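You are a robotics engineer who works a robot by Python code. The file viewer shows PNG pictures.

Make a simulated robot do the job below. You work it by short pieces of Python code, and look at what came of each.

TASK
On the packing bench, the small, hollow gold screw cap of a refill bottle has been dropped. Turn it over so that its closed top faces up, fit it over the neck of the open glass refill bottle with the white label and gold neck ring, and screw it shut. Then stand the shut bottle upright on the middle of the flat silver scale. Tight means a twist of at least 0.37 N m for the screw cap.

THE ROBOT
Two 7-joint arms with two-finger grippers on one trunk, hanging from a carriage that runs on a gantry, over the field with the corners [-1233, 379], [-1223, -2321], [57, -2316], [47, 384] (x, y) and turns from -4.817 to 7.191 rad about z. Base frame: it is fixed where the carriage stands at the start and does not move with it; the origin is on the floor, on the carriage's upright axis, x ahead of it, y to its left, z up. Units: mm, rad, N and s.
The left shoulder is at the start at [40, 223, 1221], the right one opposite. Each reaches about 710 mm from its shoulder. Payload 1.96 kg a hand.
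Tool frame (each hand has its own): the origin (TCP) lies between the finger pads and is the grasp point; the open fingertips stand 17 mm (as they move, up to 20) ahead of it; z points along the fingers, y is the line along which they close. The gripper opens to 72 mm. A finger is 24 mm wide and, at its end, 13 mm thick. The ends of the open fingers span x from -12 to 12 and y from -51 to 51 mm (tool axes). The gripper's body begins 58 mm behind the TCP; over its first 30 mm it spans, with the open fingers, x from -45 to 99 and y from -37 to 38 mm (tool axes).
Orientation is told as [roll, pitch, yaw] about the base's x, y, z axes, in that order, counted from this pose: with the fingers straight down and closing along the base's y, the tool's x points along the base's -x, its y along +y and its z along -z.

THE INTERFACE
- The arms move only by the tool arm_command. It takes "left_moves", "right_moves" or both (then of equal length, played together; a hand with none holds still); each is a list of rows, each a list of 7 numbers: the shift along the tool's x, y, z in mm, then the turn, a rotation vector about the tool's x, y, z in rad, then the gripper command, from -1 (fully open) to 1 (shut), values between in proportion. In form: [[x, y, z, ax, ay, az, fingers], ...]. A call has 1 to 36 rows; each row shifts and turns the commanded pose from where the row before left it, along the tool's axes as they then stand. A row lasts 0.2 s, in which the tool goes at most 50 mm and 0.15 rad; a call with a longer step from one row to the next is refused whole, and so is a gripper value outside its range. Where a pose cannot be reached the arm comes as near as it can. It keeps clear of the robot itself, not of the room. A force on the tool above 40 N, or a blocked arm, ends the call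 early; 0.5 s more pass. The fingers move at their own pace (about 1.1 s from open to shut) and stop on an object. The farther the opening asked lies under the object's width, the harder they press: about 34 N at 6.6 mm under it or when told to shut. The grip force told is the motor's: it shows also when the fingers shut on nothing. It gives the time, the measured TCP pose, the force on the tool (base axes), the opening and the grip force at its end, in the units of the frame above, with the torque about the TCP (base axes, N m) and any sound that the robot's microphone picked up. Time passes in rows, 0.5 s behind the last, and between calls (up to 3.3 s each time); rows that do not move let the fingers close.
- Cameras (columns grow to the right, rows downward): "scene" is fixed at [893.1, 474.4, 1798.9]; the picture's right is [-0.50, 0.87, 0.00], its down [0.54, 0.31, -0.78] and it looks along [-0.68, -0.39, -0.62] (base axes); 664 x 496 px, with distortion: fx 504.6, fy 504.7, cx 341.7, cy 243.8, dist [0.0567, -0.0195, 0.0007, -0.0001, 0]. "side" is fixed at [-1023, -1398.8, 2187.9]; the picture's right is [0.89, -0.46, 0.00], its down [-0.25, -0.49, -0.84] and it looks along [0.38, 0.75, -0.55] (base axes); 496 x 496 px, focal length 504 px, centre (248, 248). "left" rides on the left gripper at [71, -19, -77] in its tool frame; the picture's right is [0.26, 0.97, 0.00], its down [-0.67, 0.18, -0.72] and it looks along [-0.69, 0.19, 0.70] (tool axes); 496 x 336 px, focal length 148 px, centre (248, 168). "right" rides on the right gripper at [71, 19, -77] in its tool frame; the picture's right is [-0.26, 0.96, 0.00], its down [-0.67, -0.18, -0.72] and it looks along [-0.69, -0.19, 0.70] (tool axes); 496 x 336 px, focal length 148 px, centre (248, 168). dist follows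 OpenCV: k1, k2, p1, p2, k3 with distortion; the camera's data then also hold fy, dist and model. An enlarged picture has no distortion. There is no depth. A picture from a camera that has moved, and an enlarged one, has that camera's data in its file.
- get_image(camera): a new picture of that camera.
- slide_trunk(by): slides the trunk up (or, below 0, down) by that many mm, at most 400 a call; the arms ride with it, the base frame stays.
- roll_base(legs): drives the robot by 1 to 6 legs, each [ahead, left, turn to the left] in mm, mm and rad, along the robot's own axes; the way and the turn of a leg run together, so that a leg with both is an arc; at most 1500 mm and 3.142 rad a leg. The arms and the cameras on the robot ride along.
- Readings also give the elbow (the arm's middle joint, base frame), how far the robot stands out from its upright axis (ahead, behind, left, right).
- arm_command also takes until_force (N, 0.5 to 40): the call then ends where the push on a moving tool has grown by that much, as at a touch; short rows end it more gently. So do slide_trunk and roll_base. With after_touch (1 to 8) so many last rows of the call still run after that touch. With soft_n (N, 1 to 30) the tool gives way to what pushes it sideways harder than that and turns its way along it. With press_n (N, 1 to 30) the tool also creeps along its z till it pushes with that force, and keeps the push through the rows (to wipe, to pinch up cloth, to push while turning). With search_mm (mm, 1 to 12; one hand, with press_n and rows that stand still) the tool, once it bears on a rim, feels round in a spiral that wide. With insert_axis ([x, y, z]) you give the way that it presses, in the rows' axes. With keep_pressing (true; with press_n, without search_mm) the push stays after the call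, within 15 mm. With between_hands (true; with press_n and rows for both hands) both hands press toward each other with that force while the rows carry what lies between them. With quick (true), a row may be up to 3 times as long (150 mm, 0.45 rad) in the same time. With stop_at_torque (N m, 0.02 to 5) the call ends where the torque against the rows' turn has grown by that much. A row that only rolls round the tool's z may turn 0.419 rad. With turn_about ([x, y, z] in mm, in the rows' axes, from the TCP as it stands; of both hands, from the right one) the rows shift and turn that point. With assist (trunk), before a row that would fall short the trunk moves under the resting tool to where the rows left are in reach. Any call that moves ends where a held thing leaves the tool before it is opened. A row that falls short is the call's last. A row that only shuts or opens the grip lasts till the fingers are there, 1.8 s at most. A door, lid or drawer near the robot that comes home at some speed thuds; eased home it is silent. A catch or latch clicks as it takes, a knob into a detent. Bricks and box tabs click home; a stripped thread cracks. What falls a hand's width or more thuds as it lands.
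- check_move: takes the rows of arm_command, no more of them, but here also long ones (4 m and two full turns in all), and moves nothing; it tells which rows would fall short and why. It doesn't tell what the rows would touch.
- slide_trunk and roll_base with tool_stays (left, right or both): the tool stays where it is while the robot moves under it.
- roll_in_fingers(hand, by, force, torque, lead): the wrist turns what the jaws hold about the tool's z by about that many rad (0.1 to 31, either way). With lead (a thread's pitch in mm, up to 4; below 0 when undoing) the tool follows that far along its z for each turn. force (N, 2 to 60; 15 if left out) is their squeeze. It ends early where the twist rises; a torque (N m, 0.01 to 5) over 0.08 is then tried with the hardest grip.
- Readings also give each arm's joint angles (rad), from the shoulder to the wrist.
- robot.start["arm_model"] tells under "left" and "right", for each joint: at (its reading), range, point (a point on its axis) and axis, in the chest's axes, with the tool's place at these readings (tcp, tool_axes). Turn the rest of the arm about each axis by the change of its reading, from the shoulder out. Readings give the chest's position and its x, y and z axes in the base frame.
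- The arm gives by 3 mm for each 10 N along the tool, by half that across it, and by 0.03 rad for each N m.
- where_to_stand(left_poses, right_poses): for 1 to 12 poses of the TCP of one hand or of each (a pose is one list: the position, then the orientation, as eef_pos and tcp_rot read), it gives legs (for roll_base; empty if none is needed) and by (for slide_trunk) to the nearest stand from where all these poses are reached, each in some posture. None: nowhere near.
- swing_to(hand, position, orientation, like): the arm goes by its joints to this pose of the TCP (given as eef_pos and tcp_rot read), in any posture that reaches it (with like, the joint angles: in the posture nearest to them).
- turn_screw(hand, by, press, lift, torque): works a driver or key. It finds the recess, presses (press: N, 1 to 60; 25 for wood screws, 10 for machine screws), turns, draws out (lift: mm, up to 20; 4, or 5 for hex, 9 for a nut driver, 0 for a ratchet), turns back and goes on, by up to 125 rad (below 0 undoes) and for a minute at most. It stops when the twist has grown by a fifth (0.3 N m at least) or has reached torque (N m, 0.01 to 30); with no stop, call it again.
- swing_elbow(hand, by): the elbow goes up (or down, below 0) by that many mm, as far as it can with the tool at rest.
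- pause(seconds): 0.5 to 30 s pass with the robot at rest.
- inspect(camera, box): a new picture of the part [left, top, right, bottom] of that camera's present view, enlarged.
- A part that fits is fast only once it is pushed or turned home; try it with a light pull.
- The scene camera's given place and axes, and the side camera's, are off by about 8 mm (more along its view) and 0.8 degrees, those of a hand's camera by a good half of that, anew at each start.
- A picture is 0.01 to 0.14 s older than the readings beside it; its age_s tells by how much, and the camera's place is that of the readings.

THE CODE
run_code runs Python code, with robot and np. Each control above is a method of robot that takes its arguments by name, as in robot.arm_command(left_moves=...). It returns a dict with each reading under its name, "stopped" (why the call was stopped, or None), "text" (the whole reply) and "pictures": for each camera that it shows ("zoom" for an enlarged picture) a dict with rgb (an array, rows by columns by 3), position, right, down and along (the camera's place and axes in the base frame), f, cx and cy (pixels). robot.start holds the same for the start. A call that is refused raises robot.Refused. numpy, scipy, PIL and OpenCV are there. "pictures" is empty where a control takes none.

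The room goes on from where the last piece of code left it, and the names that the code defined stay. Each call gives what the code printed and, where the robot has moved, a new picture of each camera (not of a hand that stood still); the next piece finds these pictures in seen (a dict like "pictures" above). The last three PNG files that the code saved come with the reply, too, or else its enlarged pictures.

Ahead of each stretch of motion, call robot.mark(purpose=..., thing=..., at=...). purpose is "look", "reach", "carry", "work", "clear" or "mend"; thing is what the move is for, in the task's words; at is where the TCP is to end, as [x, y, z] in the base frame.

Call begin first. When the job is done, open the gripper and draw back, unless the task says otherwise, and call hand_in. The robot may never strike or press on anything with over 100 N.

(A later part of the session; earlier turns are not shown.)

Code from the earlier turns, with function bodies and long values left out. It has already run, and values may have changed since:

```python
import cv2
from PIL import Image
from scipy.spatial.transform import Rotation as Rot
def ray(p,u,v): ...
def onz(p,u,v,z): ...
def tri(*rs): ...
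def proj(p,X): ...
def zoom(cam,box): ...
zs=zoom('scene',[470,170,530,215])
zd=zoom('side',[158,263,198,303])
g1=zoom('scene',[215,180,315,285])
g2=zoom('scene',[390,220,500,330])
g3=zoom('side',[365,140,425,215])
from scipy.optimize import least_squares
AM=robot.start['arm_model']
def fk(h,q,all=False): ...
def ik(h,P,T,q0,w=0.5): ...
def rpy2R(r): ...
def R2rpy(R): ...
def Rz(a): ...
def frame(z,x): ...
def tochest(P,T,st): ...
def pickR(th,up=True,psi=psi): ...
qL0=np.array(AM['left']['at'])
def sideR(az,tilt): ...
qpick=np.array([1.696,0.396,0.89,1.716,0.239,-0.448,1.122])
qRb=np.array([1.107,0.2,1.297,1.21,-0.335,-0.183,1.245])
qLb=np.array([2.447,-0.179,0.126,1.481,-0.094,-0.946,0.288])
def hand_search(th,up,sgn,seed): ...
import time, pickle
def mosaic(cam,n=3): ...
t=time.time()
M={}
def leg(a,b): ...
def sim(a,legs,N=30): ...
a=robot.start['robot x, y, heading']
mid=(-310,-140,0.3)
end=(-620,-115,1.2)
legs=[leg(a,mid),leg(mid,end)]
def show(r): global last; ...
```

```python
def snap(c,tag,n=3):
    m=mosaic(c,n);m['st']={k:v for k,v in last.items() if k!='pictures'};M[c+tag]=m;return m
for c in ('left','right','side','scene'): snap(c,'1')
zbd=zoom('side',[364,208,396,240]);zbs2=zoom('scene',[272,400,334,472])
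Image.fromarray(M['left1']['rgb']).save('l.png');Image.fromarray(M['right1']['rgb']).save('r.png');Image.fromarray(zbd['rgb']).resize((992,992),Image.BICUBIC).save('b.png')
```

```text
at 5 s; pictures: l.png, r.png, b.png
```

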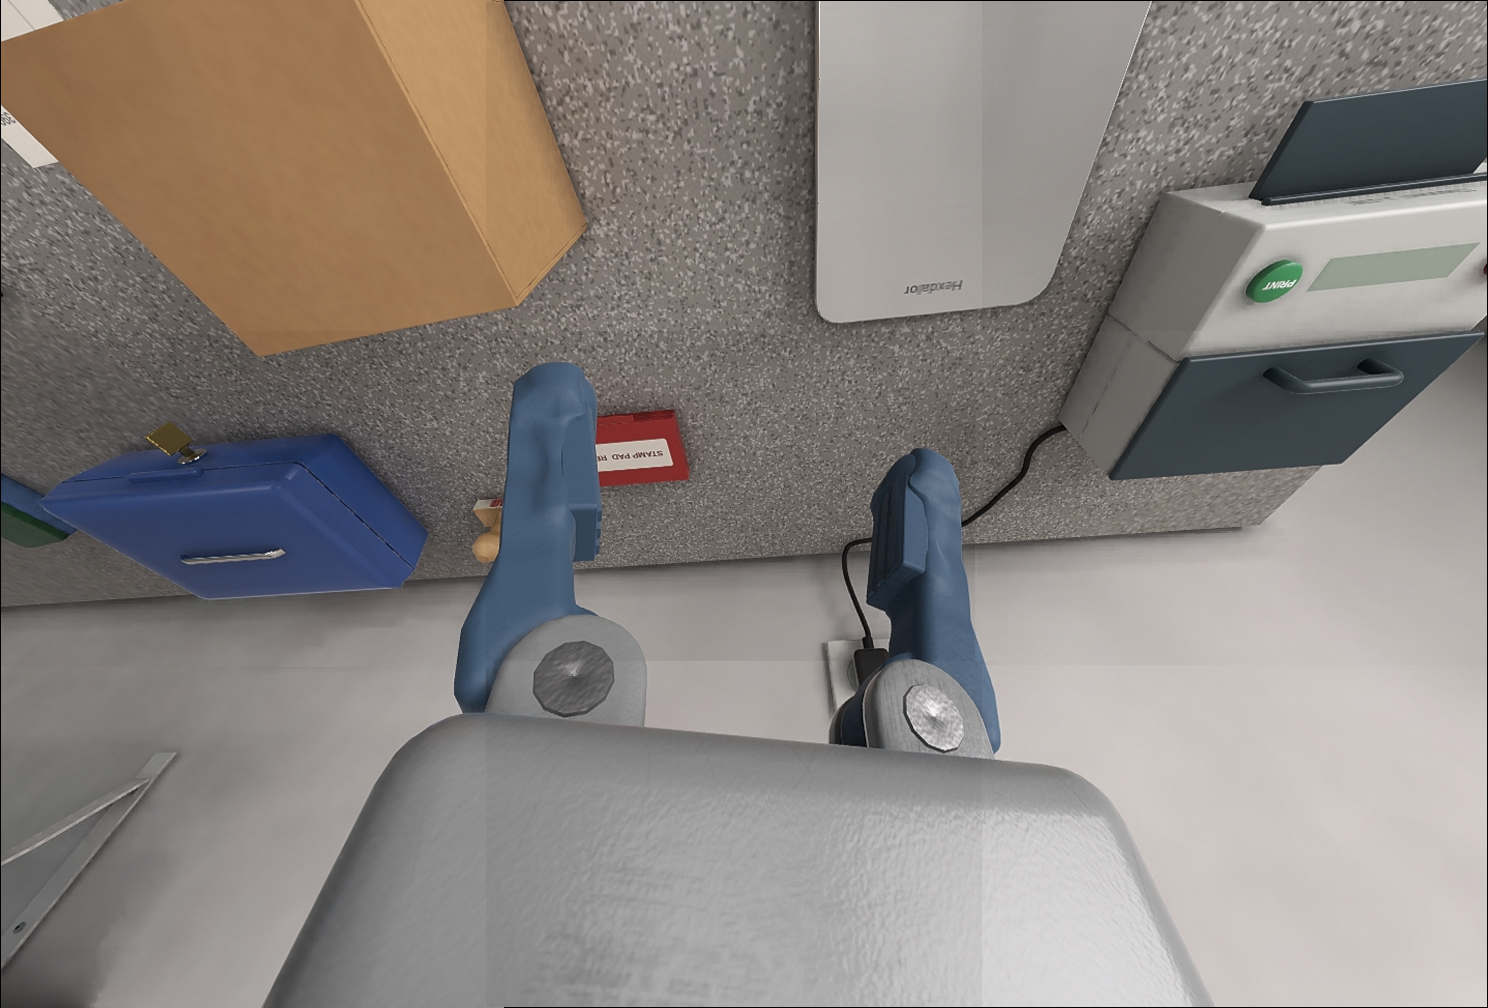

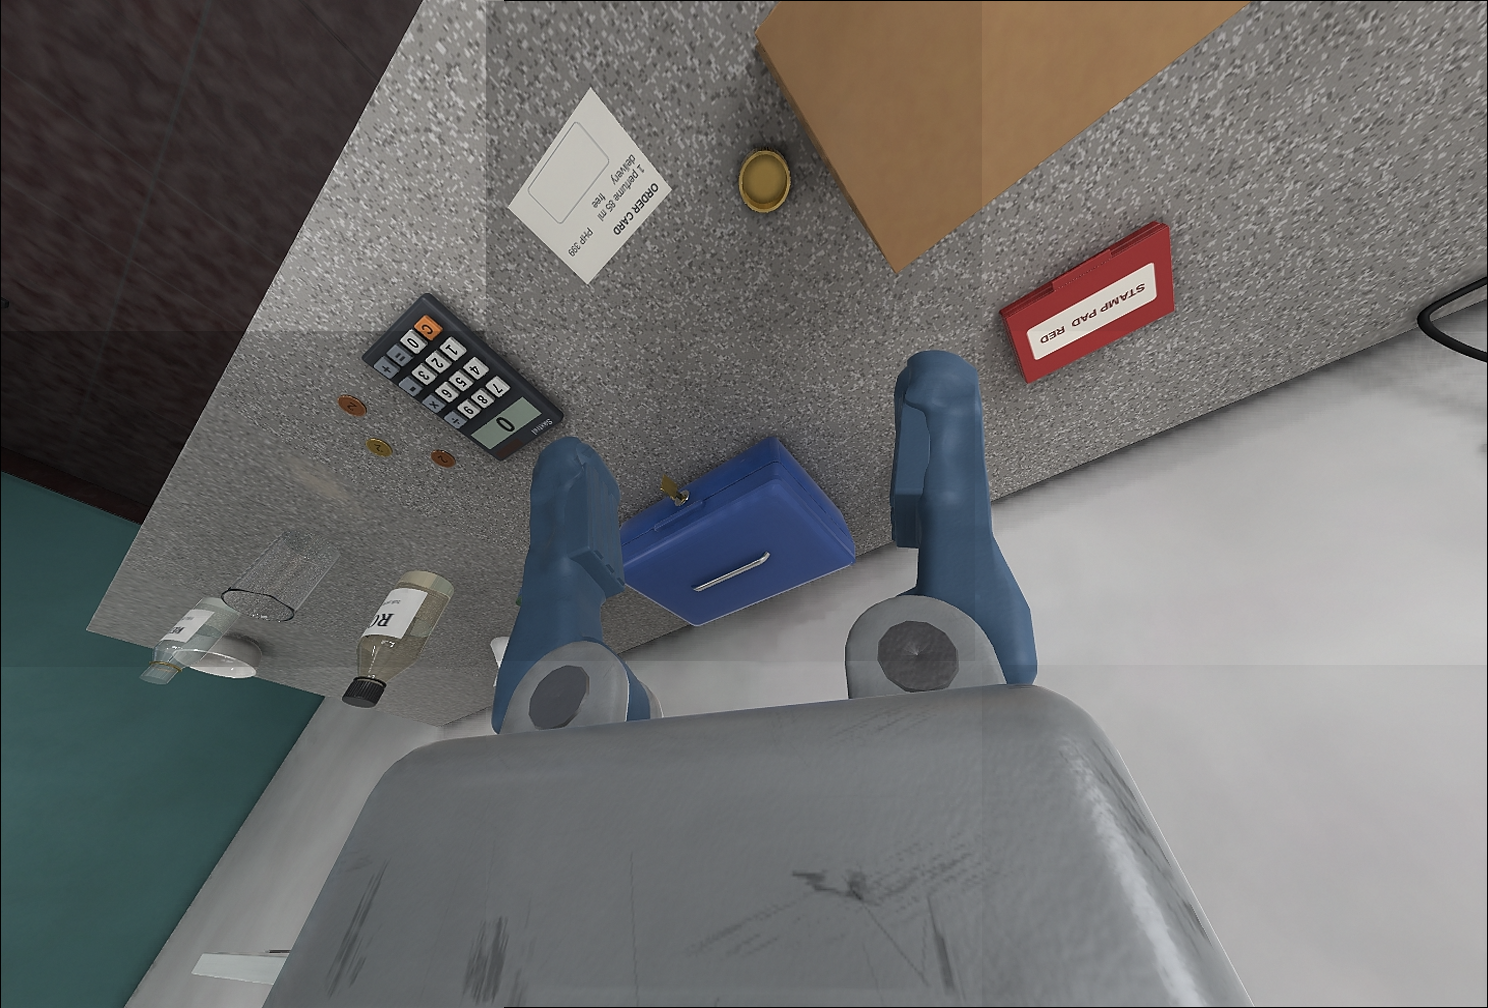

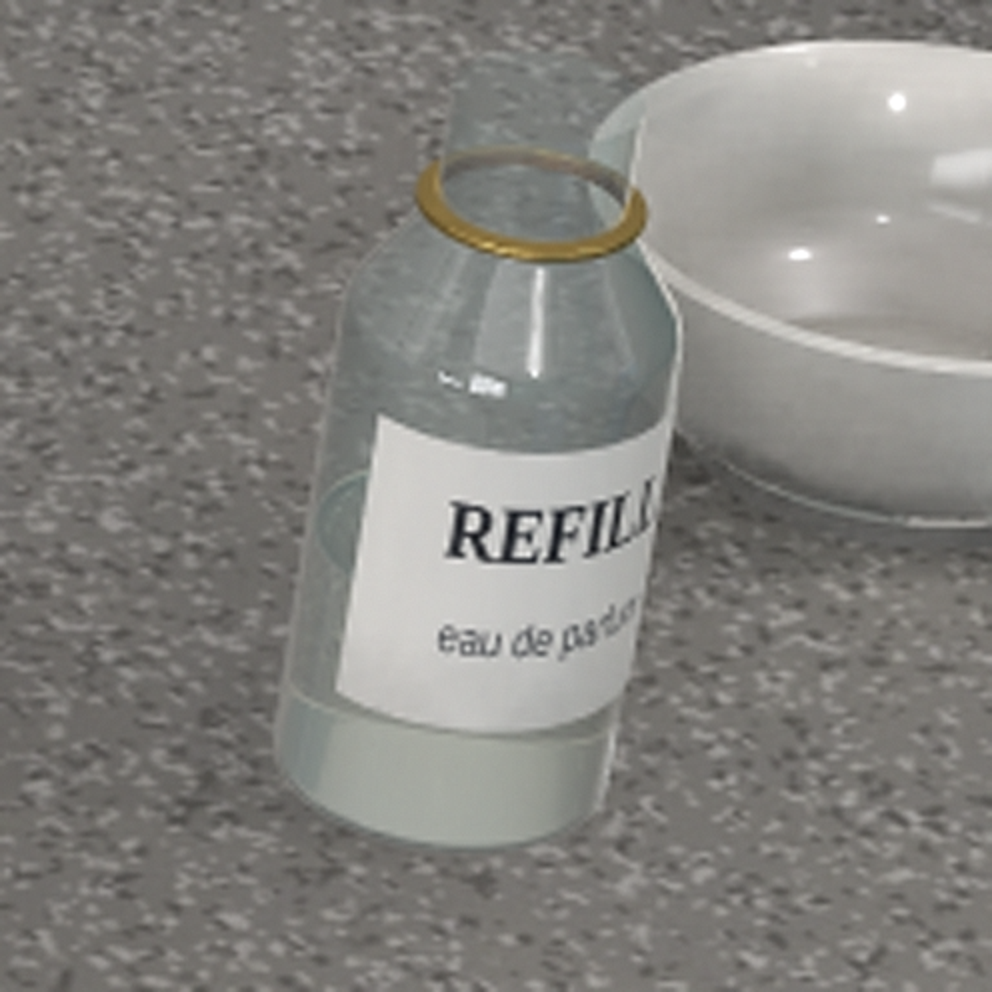

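```python
from scipy.spatial.transform import Slerp
from scipy.interpolate import CubicSpline
m=M['right1'];print(onz(m,765,182,932),onz(m,757,37,1048),onz(m,899,272,1048))
def pose(h,r=None):
    r=r or last; return np.array(r[h+'_eef_pos'],float),rpy2R(r[h+'_tcp_rot'])
def grip(w): return float(np.clip(1-2*w/72,-1,1))
def ease(n,a=0.25):
    t=np.linspace(0,1,400);v=np.clip(np.minimum(t,1-t)/a,0.12,1);s=np.r_[0,np.cumsum(v[1:])];s/=s[-1]
    return np.interp(np.arange(1,n+1)/n,t,s)
def bez(pts,s):
    pts=[np.array(p,float) for p in pts]
    while len(pts)>1: pts=[(1-s)*p+s*q for p,q in zip(pts,pts[1:])]
    return pts[0]
def path(P0,T0,P1,T1,n,ctrl=(),a=0.25):
    rv=Rot.from_matrix(T0.T@T1).as_rotvec()
    return [(bez([P0,*ctrl,P1],s),T0@Rot.from_rotvec(rv*s).as_matrix()) for s in ease(n,a)]
def torows(P,T,ps,g):
    rows=[]
    for i,(p,t) in enumerate(ps):
        rows.append([*map(float,T.T@(p-P)),*map(float,Rot.from_matrix(T.T@t).as_rotvec()),float(g[i] if np.ndim(g) else g)]);P,T=p,t
    return rows
def stat(rows):
    r=np.array(rows);return len(r),np.linalg.norm(r[:,:3],axis=1).max().round(1),np.linalg.norm(r[:,3:6],axis=1).max().round(3)
cap=np.array([-516,227.,914]);Tg=pickR(np.radians(45))
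Pg=cap+[0,0,13]-Tg@[0,0,14];Ppre=Pg-Tg[:,2]*30+[0,0,30]
P0,T0=pose('right')
ps=path(P0,T0,Ppre,Tg,15,ctrl=[Ppre+[45,0,90]])
rows=torows(P0,T0,ps,grip(56));print(stat(rows),Ppre)
for p,t in ps: print(p,p+t@[99,19,-80])
print(robot.check_move(right_moves=rows)['text'])
```

```text
[-516.734  231.021  932.   ] [-548.522  172.733 1048.   ] [-558.769  285.562 1048.   ]
(15, np.float64(23.6), np.float64(0.119)) [-484.963  229.17   988.113]
[-496.249  231.53  1214.847] [-550.814  147.893 1296.023]
[-492.336  231.362 1204.876] [-548.056  151.271 1288.798]
[-486.429  231.096 1188.628] [-543.617  157.077 1277.017]
[-479.459  230.757 1166.753] [-537.744  165.457 1261.097]
[-473.508  230.429 1143.965] [-531.75   174.828 1244.356]
[-469.168  230.138 1121.971] [-526.099  184.424 1227.948]
[-466.439  229.886 1100.773] [-520.81   194.104 1211.793]
[-465.321  229.672 1080.37 ] [-515.919  203.727 1195.82 ]
[-465.814  229.495 1060.761] [-511.479  213.153 1179.966]
[-467.919  229.357 1041.948] [-507.561  222.247 1164.177]
[-471.635  229.257 1023.929] [-504.25   230.876 1148.41 ]
[-476.483  229.198 1008.034] [-501.823  238.306 1133.879]
[-480.809  229.176  997.033] [-500.499  243.285 1123.427]
[-483.728  229.171  990.633] [-499.892  246.099 1117.18 ]
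[-484.963  229.17   988.113] [-499.691  247.187 1114.685]
every row is in reach
at 5 s; pictures: scene, side
```

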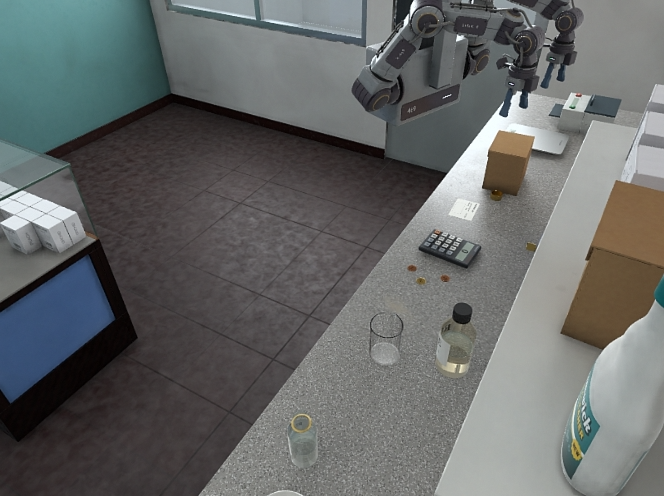

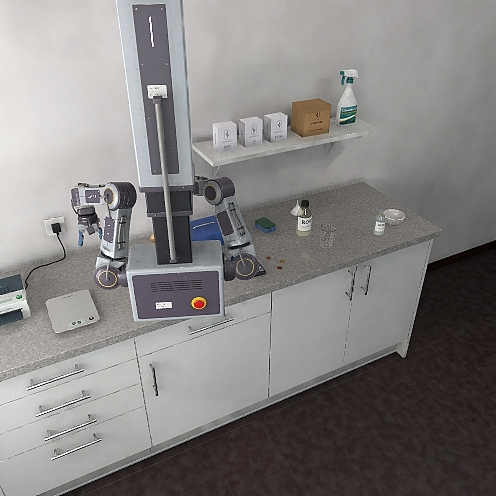

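```python
cap=np.array([-516.5,229.,914]);Pg=cap+[0,0,13]-Tg@[0,0,14];Ppre=Pg-Tg[:,2]*25+[0,0,25]
ps=path(P0,T0,Ppre,Tg,14,ctrl=[Ppre+[20,0,100]])
rows=torows(P0,T0,ps,grip(56));print(stat(rows))
robot.mark(purpose='reach',thing='gold screw cap',at=Pg.tolist())
show(robot.arm_command(right_moves=rows));cmdR=(Ppre,Tg);print(Ppre,R2rpy(Tg))
m=snap('right','2');Image.fromarray(m['rgb']).save('r.png')
z=zoom('scene',[455,140,535,215]);Image.fromarray(z['rgb']).save('s.png')
```

```text
(14, np.float64(24.6), np.float64(0.128))
clock: 8.0
left_eef_pos: [-814.6, 273.9, 1194.1]
left_tcp_rot: [0.0, 0.0, 1.194]
left_wrist_force: [-0.9, 0.1, -0.8]
left_torque: [-0.02, -0.01, 0.0]
left_grip_width: 72.0
left_finger_force: 0.0
left_joint angles: [2.96, -0.304, -0.766, 2.114, -0.674, -1.0, -0.161]
left_elbow: [-735.4, 41.3, 1464.4]
right_eef_pos: [-489.0, 232.1, 979.2]
right_tcp_rot: [0.001, 0.788, 0.066]
right_wrist_force: [-0.3, 0.3, 0.0]
right_torque: [-0.02, -0.02, 0.02]
right_grip_width: 56.2
right_finger_force: 0.1
right_joint angles: [1.707, 0.372, 1.058, 1.539, 0.464, -0.674, 0.998]
right_elbow: [-240.0, 48.1, 1240.1]
right joints allow a turn about the tool's z of: [2.443, -5.061]
trunk travel left (down, up): [-704.0, 136.0]
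robot x, y, heading: [-618.9, -112.4, 1.197]
stands out: [473.0, 94.0, 374.0, 367.0]
chest position: [-622.2, -113.9, 1221.6]
chest axes: [[0.3663, 0.9305, 0.0], [-0.9305, 0.3663, 0.0], [0.0, 0.0, 1.0]]
[-488.99   230.924  979.577] [-0.     0.785  0.07 ]
at 8 s; pictures: scene, right, side, r.png, s.png
```

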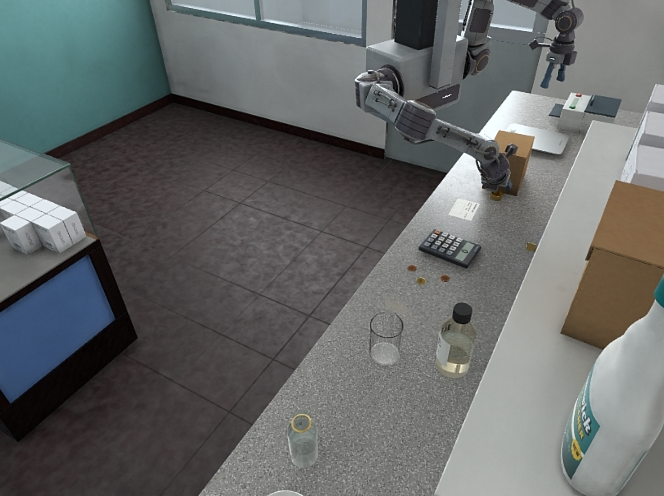

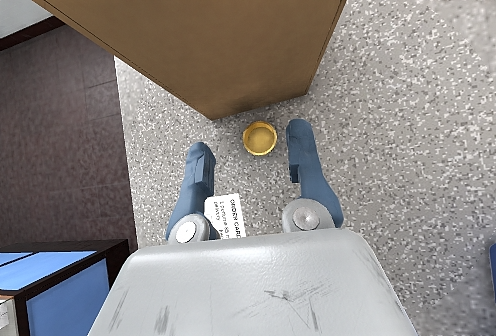

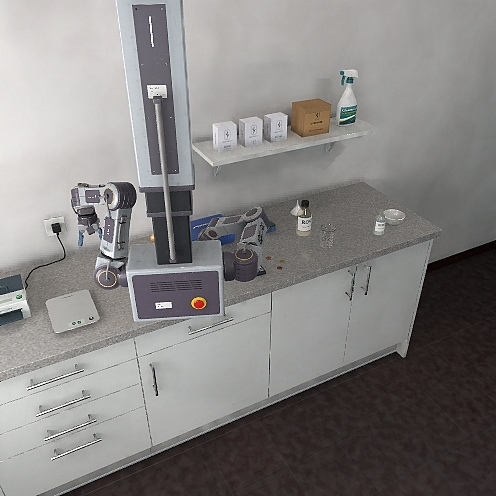

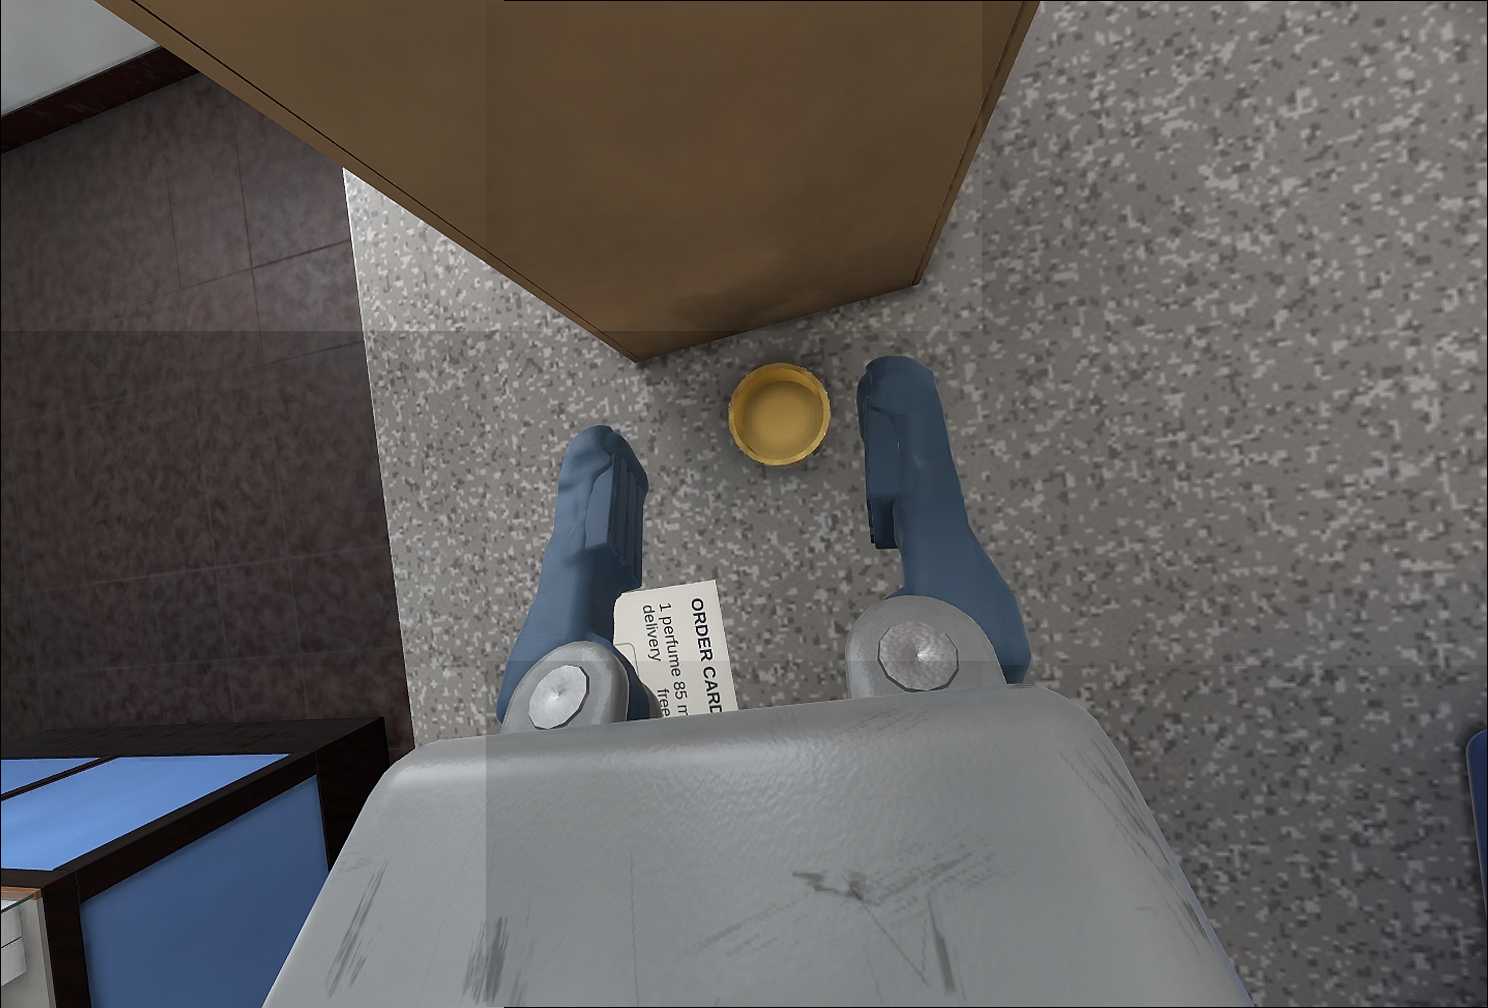

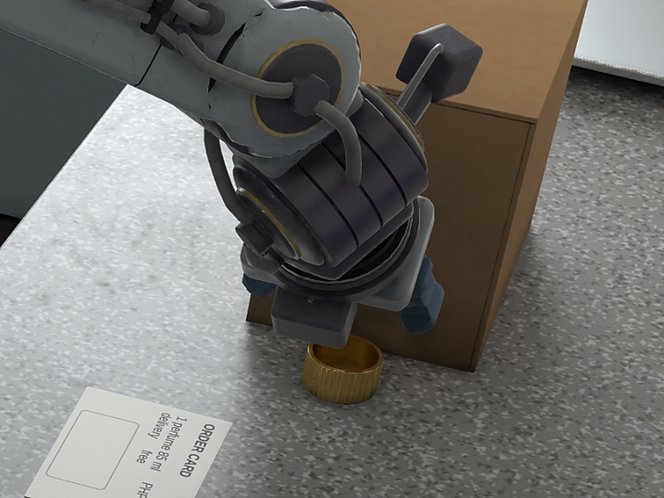

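```python
ZB=914.
X0,X1,Y0,Y1=-1150,780,55,660
def ortho(m,zb):
    xs,ys=np.meshgrid(np.arange(X0,X1,1.),np.arange(Y0,Y1,1.))
    P=np.c_[xs.ravel(),ys.ravel(),np.full(xs.size,zb)]
    uv=proj(m,P);dep=(P-m['position'])@m['along'];uv[dep<20]=-99
    g=cv2.cvtColor(m['rgb'],cv2.COLOR_RGB2GRAY).astype(np.float32)
    mk=np.ones(g.shape,np.float32);mk[:3]=0;mk[-3:]=0;mk[:,:3]=0;mk[:,-3:]=0
    u=uv[:,0].reshape(xs.shape).astype(np.float32);v=uv[:,1].reshape(xs.shape).astype(np.float32)
    o=np.log(cv2.remap(g,u,v,cv2.INTER_LINEAR)+10);k=cv2.remap(mk,u,v,cv2.INTER_NEAREST)
    hp=cv2.GaussianBlur(o,(0,0),1.0)-cv2.GaussianBlur(o,(0,0),4)
    hp=hp/np.sqrt(cv2.GaussianBlur(hp*hp,(0,0),6)+1e-4)
    return hp,k
O={}
def match(a,b,h=22,s=24,step=40,thr=0.5):
    (A,ka,ma),(B,kb,mb)=O[a],O[b];out=[]
    for y in range(h+s,A.shape[0]-h-s,step):
        for x in range(h+s,A.shape[1]-h-s,step):
            if ka[y-h:y+h+1,x-h:x+h+1].min()<1 or kb[y-h:y+h+1,x-h:x+h+1].min()<1: continue
            c=cv2.matchTemplate(B[y-h-s:y+h+s+1,x-h-s:x+h+s+1],A[y-h:y+h+1,x-h:x+h+1],cv2.TM_CCOEFF_NORMED)
            i,j=np.unravel_index(c.argmax(),c.shape)
            if c[i,j]<thr or min(i,j)<1 or max(i,j)>2*s-1: continue
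            c2=c.copy();c2[max(0,i-4):i+5,max(0,j-4):j+5]=0
            if c2.max()>0.6*c[i,j]: continue
            dy=(c[i-1,j]-c[i+1,j])/(2*(c[i-1,j]-2*c[i,j]+c[i+1,j]));dx=(c[i,j-1]-c[i,j+1])/(2*(c[i,j-1]-2*c[i,j]+c[i,j+1]))
            out.append(np.r_[proj(ma,[X0+x,Y0+y,ma['zb']])[0],proj(mb,[X0+x+j-s+dx,Y0+y+i-s+dy,mb['zb']])[0]])
    return np.array(out)
MT={}
def addviews(corr=None):
    for k in M:
        if k not in O and not M[k].get('skip'):
            mm=dict(corr(M[k]) if corr else M[k],zb=ZB);O[k]=(*ortho(mm,ZB),mm)
    ks=list(O)
    for i,a in enumerate(ks):
        for b in ks[:i]:
            if (a,b) in MT or (M[a]['cam']==M[b]['cam'] and M[a]['cam'] in('scene','side')): continue
            MT[a,b]=match(a,b)
    print({k:len(v) for k,v in MT.items() if len(v)})
addviews()
CAMS=['left','right','scene','side']
def applyc(p,c,dv=None):
    A=np.c_[p['right'],p['down'],p['along']];U,_,V=np.linalg.svd(A);A=U@V
    pos=np.array(p['position'])+A@c[:3];A=A@Rot.from_rotvec(c[3:6]).as_matrix()
    if dv is not None: pos=pos+dv[:3];A=Rot.from_rotvec(dv[3:]).as_matrix()@A
    return dict(p,position=pos,right=A[:,0],down=A[:,1],along=A[:,2])
def onzs(p,uv,z):
    d=p['along']+np.outer((uv[:,0]-p['cx'])/p['f'],p['right'])+np.outer((uv[:,1]-p['cy'])/p['f'],p['down'])
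    return p['position']+d*((z-p['position'][2])/d[:,2])[:,None]
def intool(p,h,st):
    P,T=pose(h,st);return dict(p,position=T.T@(p['position']-P),right=T.T@p['right'],down=T.T@p['down'],along=T.T@p['along'])
for k in M:
    if M[k]['cam'] in('left','right'):
        t=intool(M[k],M[k]['cam'],M[k]['st']);print(k,t['position'],t['right'],t['along'])
PIV={'left1':[(574.5,675),(932,715.5)],'right2':[(560,694),(918,653)]}
def bundle(usepiv=True):
    hv=[k for k in O if M[k]['cam'] in('left','right')]
    def cams(x): return {k:applyc(M[k],x[4+6*CAMS.index(M[k]['cam']):][:6],x[28+6*hv.index(k):][:6] if k in hv else None) for k in O}
    def f(x):
        C=cams(x);out=[]
        for (a,b),v in MT.items():
            if len(v)<1: continue
            e=(onzs(C[a],v[:,:2],x[0])-onzs(C[b],v[:,2:],x[0]))[:,:2].ravel()/0.5
            out.append(np.sign(e)*np.sqrt(2*(np.sqrt(1+e*e)-1)))
        for i in range(4): out.append(x[4+6*i:][:6]/np.repeat([3,0.006] if i<2 else [7,0.011],3))
        for i in range(len(hv)): out.append(x[28+6*i:][:6]/np.repeat([0.6,0.0015],3))
        for k,v in PIV.items():
            h=M[k]['cam'];t=intool(applyc(M[k],x[4+6*CAMS.index(h):][:6]),h,M[k]['st'])
            out.append((proj(t,[[x[1],-x[2],x[3]],[x[1],x[2],x[3]]])-np.array(v)).ravel()/(2. if usepiv else 200))
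        out.append([(x[1]-14)/3])
        return np.concatenate(out)
    s=least_squares(f,np.r_[ZB,14,22,-52,np.zeros(24+6*len(hv))],x_scale='jac')
    sd=np.sqrt(np.diag(np.linalg.inv(s.jac.T@s.jac)))
    print('cost',s.cost,len(s.fun),'zb,piv',s.x[:4],sd[:4])
    for i,c in enumerate(CAMS): print(c,s.x[4+6*i:][:6],sd[4+6*i:][:6])
    for i,c in enumerate(hv): print(' ',c,s.x[28+6*i:][:6])
    return s.x,cams(s.x)
xb,C=bundle(False);xb,C=bundle()
```

```text
{('right0', 'left0'): 66, ('scene0', 'left0'): 45, ('scene0', 'right0'): 26, ('side0', 'left0'): 12, ('side0', 'right0'): 12, ('side0', 'scene0'): 82, ('left1', 'left0'): 1, ('left1', 'scene0'): 49, ('left1', 'side0'): 110, ('right1', 'left0'): 39, ('right1', 'right0'): 13, ('right1', 'scene0'): 106, ('right1', 'side0'): 144, ('right1', 'left1'): 77, ('side1', 'left0'): 97, ('side1', 'right0'): 63, ('side1', 'scene0'): 93, ('side1', 'left1'): 50, ('side1', 'right1'): 141, ('scene1', 'left0'): 45, ('scene1', 'right0'): 26, ('scene1', 'side0'): 121, ('scene1', 'left1'): 49, ('scene1', 'right1'): 138, ('scene1', 'side1'): 107, ('right2', 'scene0'): 17, ('right2', 'side0'): 15, ('right2', 'left1'): 13, ('right2', 'right1'): 20, ('right2', 'scene1'): 24}
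left0 [ 71.2   -19.423 -77.319] [0.262 0.965 0.002] [-0.691  0.186  0.699]
right0 [ 72.043  19.228 -76.472] [-0.262  0.965  0.001] [-0.69  -0.188  0.699]
left1 [ 72.326 -19.156 -77.8  ] [0.264 0.964 0.001] [-0.69   0.188  0.698]
right1 [ 71.571  19.326 -76.867] [-0.263  0.965 -0.003] [-0.69  -0.186  0.7  ]
right2 [ 69.853  18.054 -77.227] [-0.261  0.965  0.002] [-0.69  -0.188  0.7  ]
cost 287.7322307326674 3665 zb,piv [913.432  13.976  24.068 -52.674] [ 1.794  2.992 13.478 12.904]
left [-4.42  -1.326  2.391  0.003  0.002 -0.004] [1.259 0.887 1.519 0.001 0.001 0.001]
right [-3.118  3.057  3.091  0.001 -0.003  0.   ] [1.186 0.881 1.286 0.001 0.001 0.001]
scene [ 7.321 -9.087 -2.229 -0.006 -0.003  0.005] [1.425 1.679 1.786 0.    0.001 0.001]
side [ 4.166 -5.515 -5.19   0.     0.001  0.002] [1.26  1.067 1.994 0.    0.001 0.   ]
  left0 [-0.052  0.059 -0.03   0.     0.     0.   ]
  right0 [-0.087 -0.163  0.036  0.001  0.001  0.001]
  left1 [ 0.258  0.038 -0.076  0.    -0.    -0.   ]
  right1 [-0.172  0.344 -0.157  0.001 -0.001 -0.   ]
  right2 [ 0.082 -0.288  0.111 -0.    -0.    -0.001]
cost 298.6648092845218 3665 zb,piv [909.531  11.697  24.185 -50.23 ] [1.021 1.112 0.412 0.967]
left [-0.857 -0.67   6.167  0.003  0.002 -0.005] [0.337 0.727 0.911 0.001 0.001 0.001]
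right [ 0.397  1.403  5.194  0.001 -0.002  0.   ] [0.341 0.661 0.887 0.001 0.001 0.001]
scene [ 9.812 -5.229 -7.027 -0.006 -0.003  0.005] [0.981 0.921 1.18  0.    0.001 0.   ]
side [  3.182  -4.182 -10.258   0.      0.      0.002] [1.211 0.833 1.36  0.    0.001 0.   ]
  left0 [-0.831 -0.137 -0.2    0.     0.     0.   ]
  right0 [ 0.374 -0.462  0.384  0.001  0.001  0.001]
  left1 [ 0.305 -0.4   -0.257 -0.    -0.    -0.   ]
  right1 [ 0.532  1.077  0.247  0.001 -0.001  0.   ]
  right2 [-0.358 -0.097 -0.3   -0.     0.    -0.001]
at 8 s; pictures: none, as the robot has not moved
```

```python
NOM={'left':dict(position=np.array([71.3,-19.1,-77.1]),right=np.array([0.2625,0.965,0.]),along=np.array([-0.69,0.1875,0.699])),
     'right':dict(position=np.array([71.3,19.1,-77.1]),right=np.array([-0.2625,0.965,0.]),along=np.array([-0.69,-0.1875,0.699]))}
for h in NOM: NOM[h]['down']=np.cross(NOM[h]['along'],NOM[h]['right'])
def cc(x,c): return x[4+6*CAMS.index(c):][:6]
def toolcam(p,h,x=None): return applyc(dict(p,**NOM[h]),cc(xb if x is None else x,h))
def draw(p,lines,box=None,s=2):
    im=p['rgb'];box=box or [0,0,im.shape[1],im.shape[0]]
    im=cv2.resize(np.ascontiguousarray(im[box[1]:box[3],box[0]:box[2]]),None,fx=s,fy=s,interpolation=cv2.INTER_CUBIC)
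    for uv,col in lines:
        q=((np.array(uv)-box[:2]+.5)*s-.5)
        cv2.polylines(im,[np.round(q*16).astype(np.int32)],False,col,1,cv2.LINE_AA,4)
    return im
import io,contextlib
with contextlib.redirect_stdout(io.StringIO()): xa,Ca=bundle(False)
tipbox=[np.array([[12,38*s,17],[12,51*s,14],[-12,51*s,14],[-12,38*s,17],[12,38*s,17]]) for s in(1,-1)]+[np.array([[-12,36*s,0],[12,36*s,0]]) for s in (1,-1)]
L=[(proj(toolcam(M['right1'],'right',x),b),col) for x,col in((xa,(255,0,0)),(xb,(0,255,0))) for b in tipbox]
i1=draw(M['right1'],L,[490,330,1040,630],3)
L=[(proj(toolcam(M['left1'],'left',x),b),col) for x,col in((xa,(255,0,0)),(xb,(0,255,0))) for b in tipbox]
i2=draw(M['left1'],L,[460,340,1010,640],3)
Image.fromarray(np.vstack([i1,i2])).save('a.png')
ims=[]
for g,c,h in((g1,'scene','right'),(g2,'scene','left'),(g3,'side','right')):
    P,T=pose(h,robot.start)
    L=[(proj(applyc(g,cc(x,c)),P+b@T.T),col) for x,col in((xa,(255,0,0)),(xb,(0,255,0))) for b in tipbox]
    ims.append(draw(g,L,[140,280,480,490],3))
Image.fromarray(np.vstack(ims)).save('b.png')
```

```text
at 8 s; pictures: a.png, b.png
```

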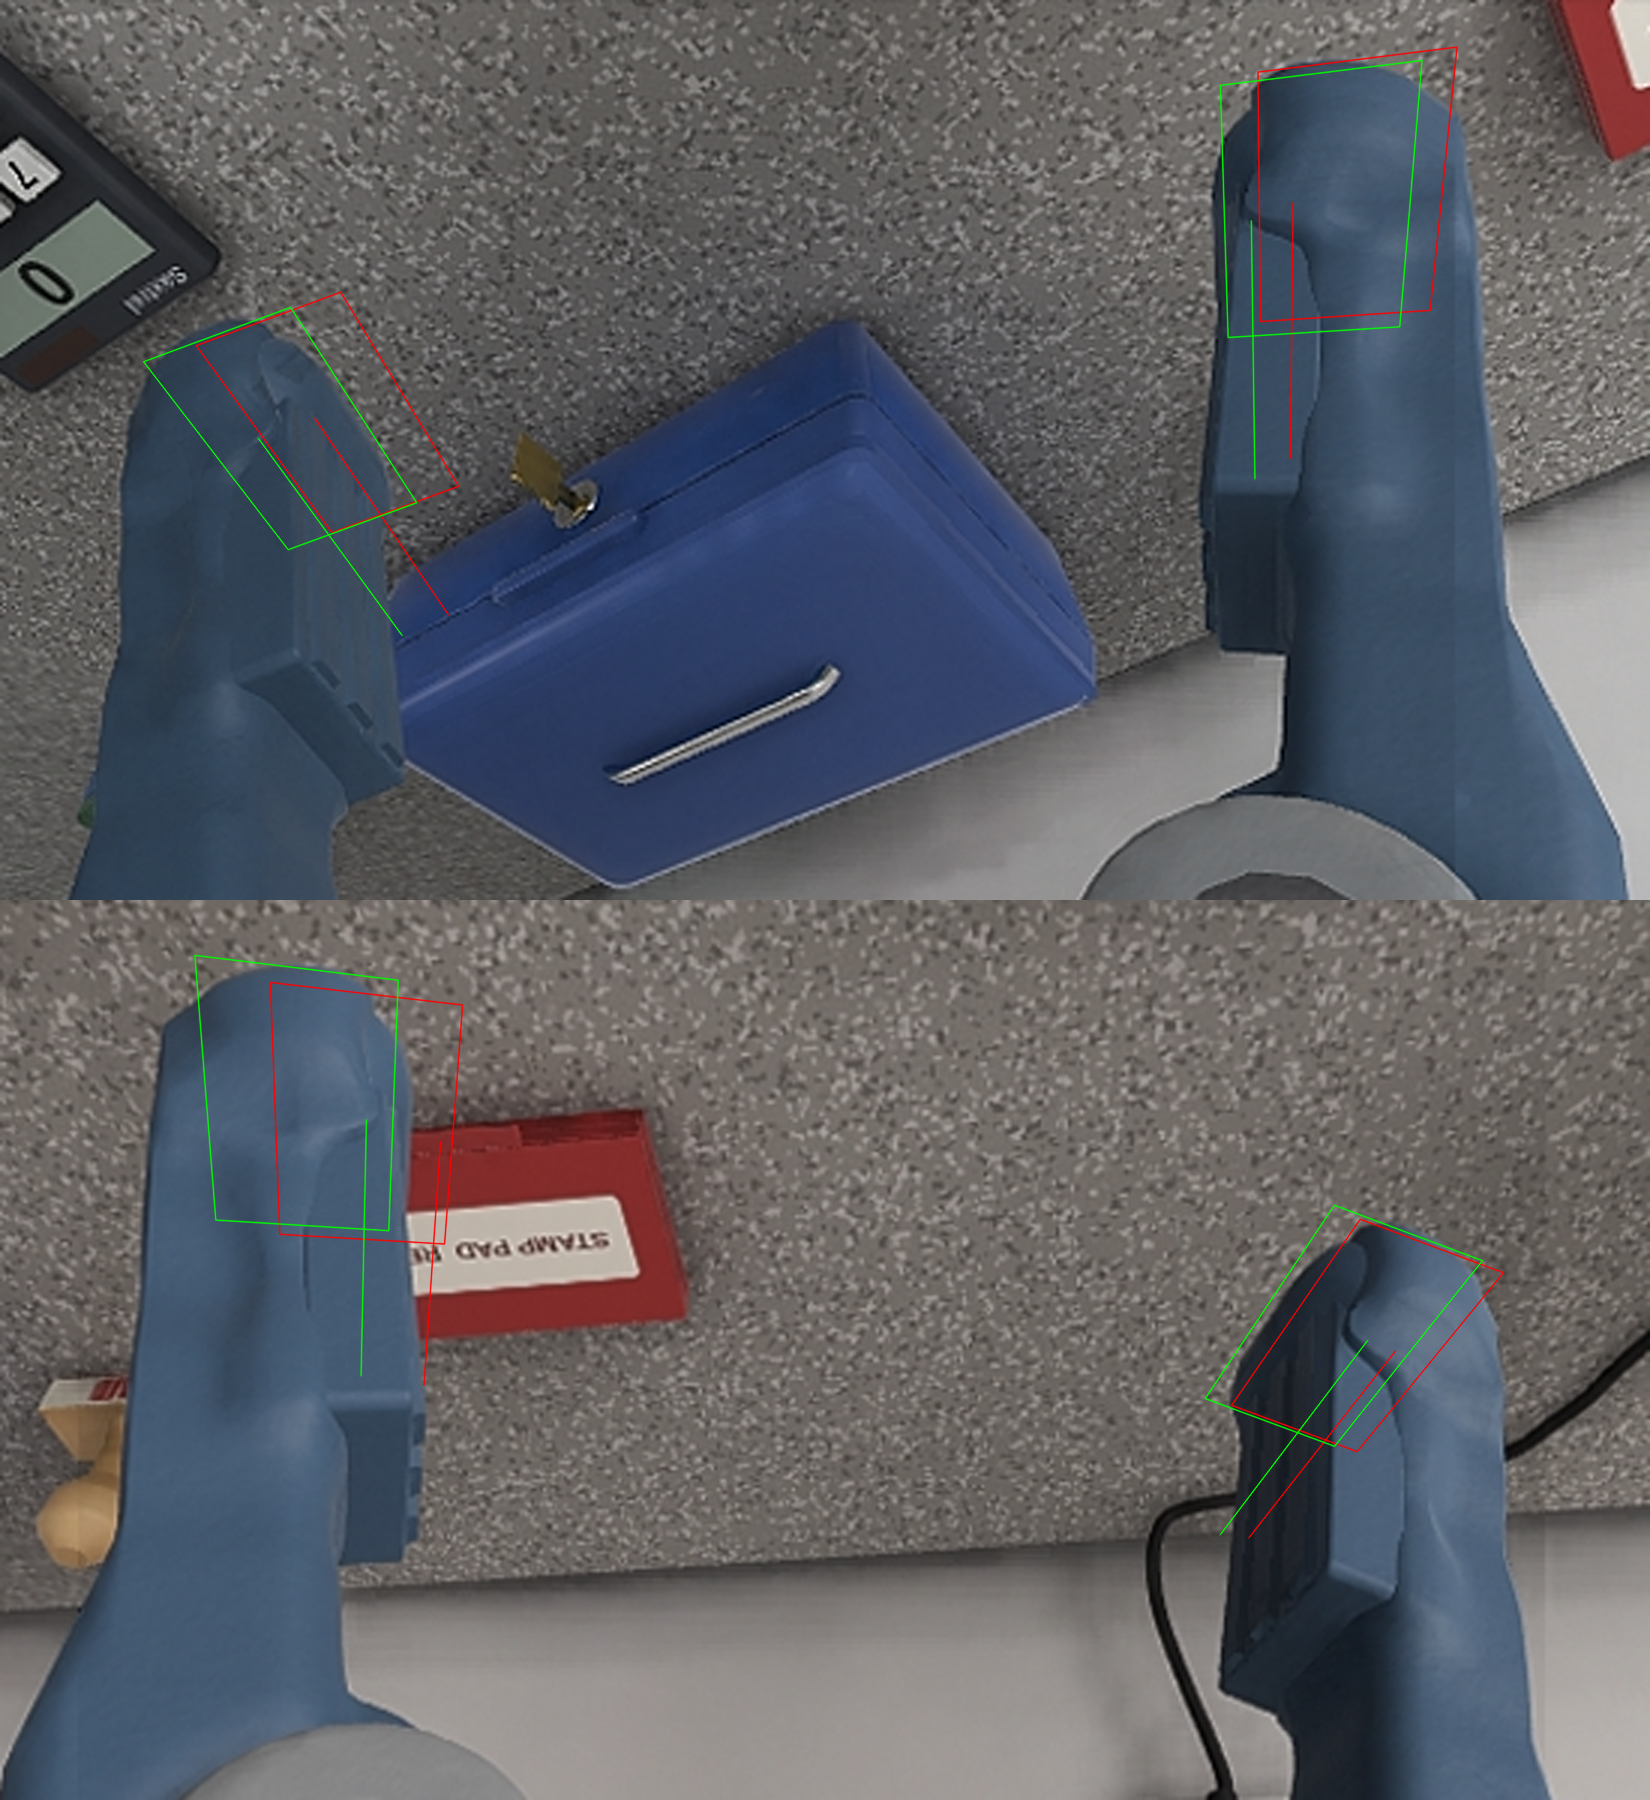

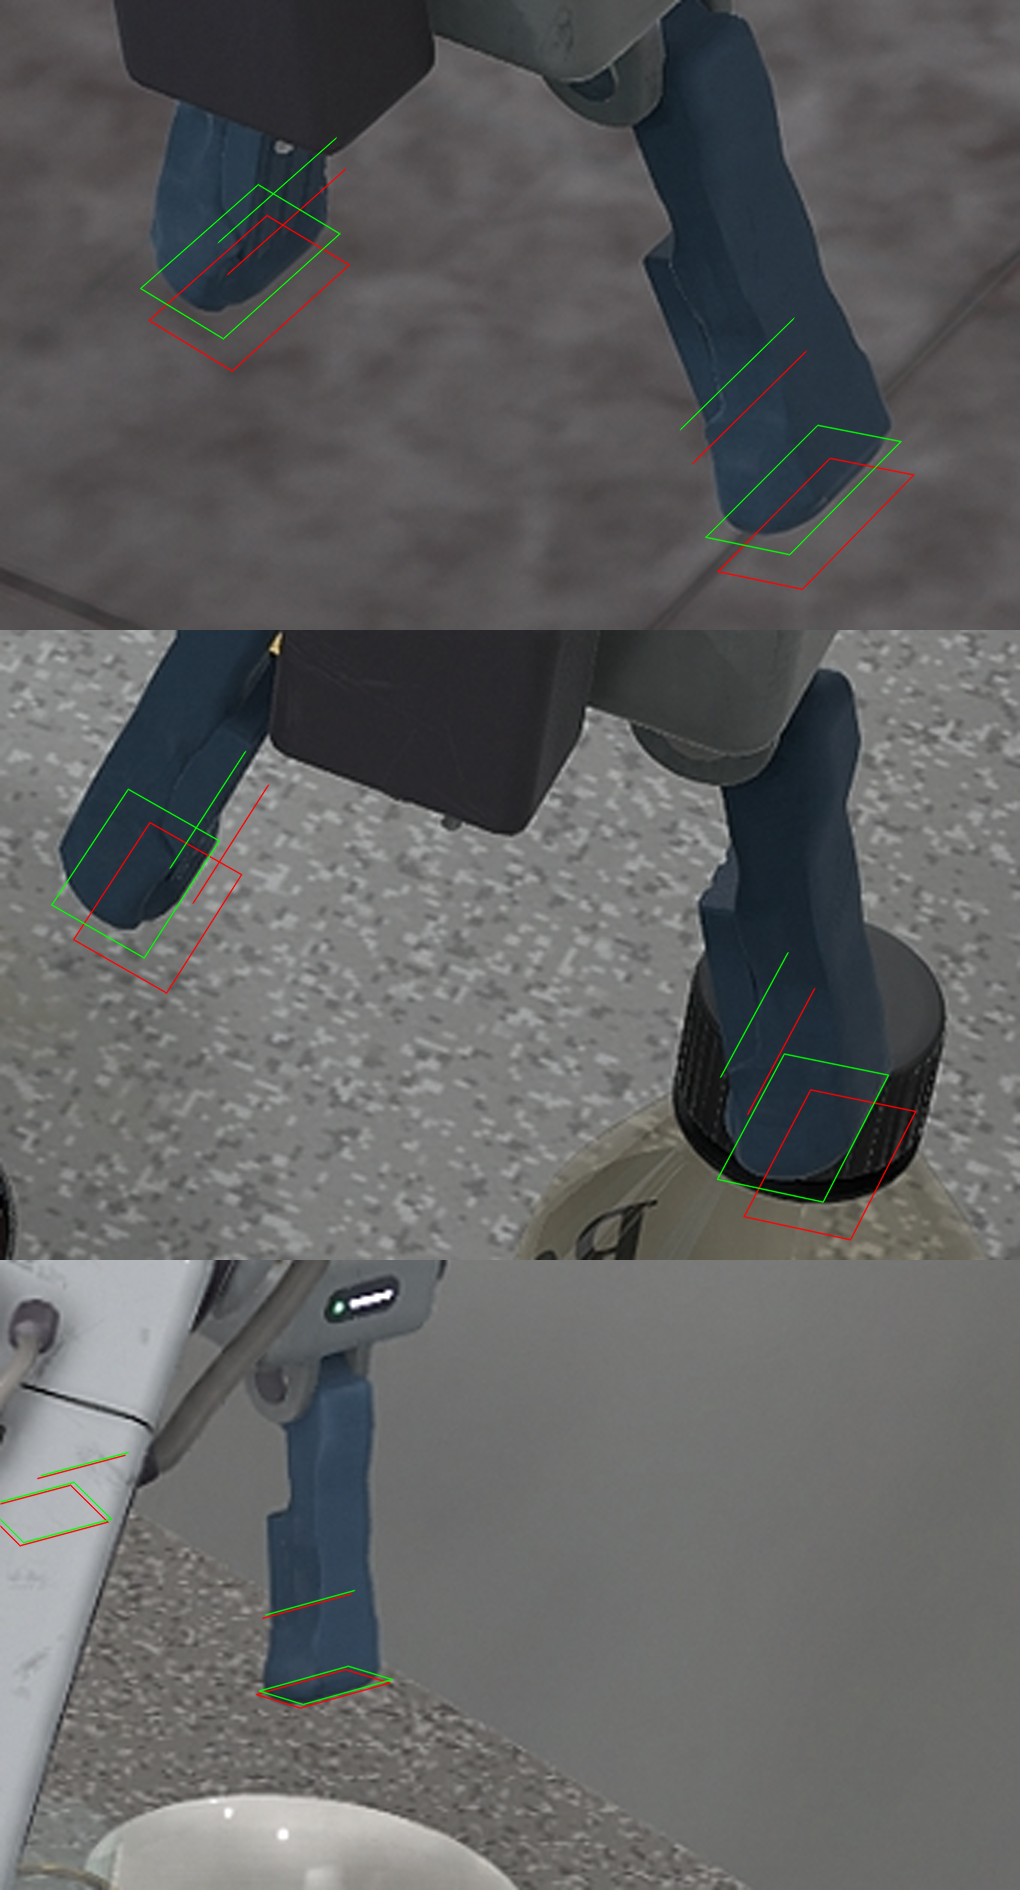

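```python
def onx(p,u,v,x):
    o,d=ray(p,u,v);return o+d*(x-o[0])/d[0]
t=toolcam(M['right1'],'right')
for n,uv in dict(openL_rear=(490+297/3,330+650/3),openL_front=(490+284/3,330+420/3),openR_rear=(490+1213/3,330+485/3),openR_front=(490+1240/3,330+230/3)).items(): print(n,onx(t,*uv,10))
print(onx(t,490+404/3,330+772/3,-10),onx(t,490+1220/3,330+650/3,-10))
for uv in[(611,546),(613,460),(869,492),(869,405)]:print(onx(t,*uv,10))
zr2=zoom('right',[185,110,320,200]);Image.fromarray(zr2['rgb']).resize((1488,1008),Image.BICUBIC).save('a.png')
def circ(c,r,ax=(0,0,1),n=60):
    F=frame(ax,[1,0.1,0.01] if abs(ax[0])<0.9 else [0,1,0]);a=np.linspace(0,2*np.pi,n)
    return np.array(c)+r*(np.outer(np.cos(a),F[:,0])+np.outer(np.sin(a),F[:,1]))
def zc_(z,c): return applyc(dict(z,cx=z['cx']-.5,cy=z['cy']-.5),cc(xb,c))
Xc,e=tri(ray(C['right2'],779.5,414),ray(C['right1'],765,181),ray(zc_(zs,'scene'),298,257),ray(zc_(zd,'side'),250,221));print(Xc,e)
print('d',103/C['right2']['f']*((Xc-C['right2']['position'])@C['right2']['along']))
def capl(p,c,r,h): return [(proj(p,circ(c,r)),(255,0,0)),(proj(p,circ(c-[0,0,h],r)),(0,255,0)),(proj(p,circ(c,r-2)),(255,0,0))]
hh=Xc[2]-909.8
Image.fromarray(np.hstack([draw(zs,capl(zc_(zs,'scene'),Xc,16.5,hh),[200,180,400,380],3),draw(zd,capl(zc_(zd,'side'),Xc,16.5,hh),[150,140,350,340],3),draw(M['right2'],capl(C['right2'],Xc,16.5,hh),[705,340,855,490],4)])).save('b.png')
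```

```text
openL_rear [ 10.    -28.159 -20.557]
openL_front [ 10.    -35.997   4.08 ]
openR_rear [ 10.     28.852 -20.83 ]
openR_front [10.    35.777  1.75 ]
[-10.    -31.328 -16.346] [-10.     29.55  -17.197]
[ 10.    -23.299 -21.424]
[ 10.    -29.018   5.524]
[ 10.     24.874 -19.832]
[10.    29.62   4.832]
[-512.097  235.697  927.172] [0.7075556044565212, 1.024445041236738, 0.2696299981749462, 1.0234611467241301]
d 34.8319884288419
at 8 s; pictures: a.png, b.png
```

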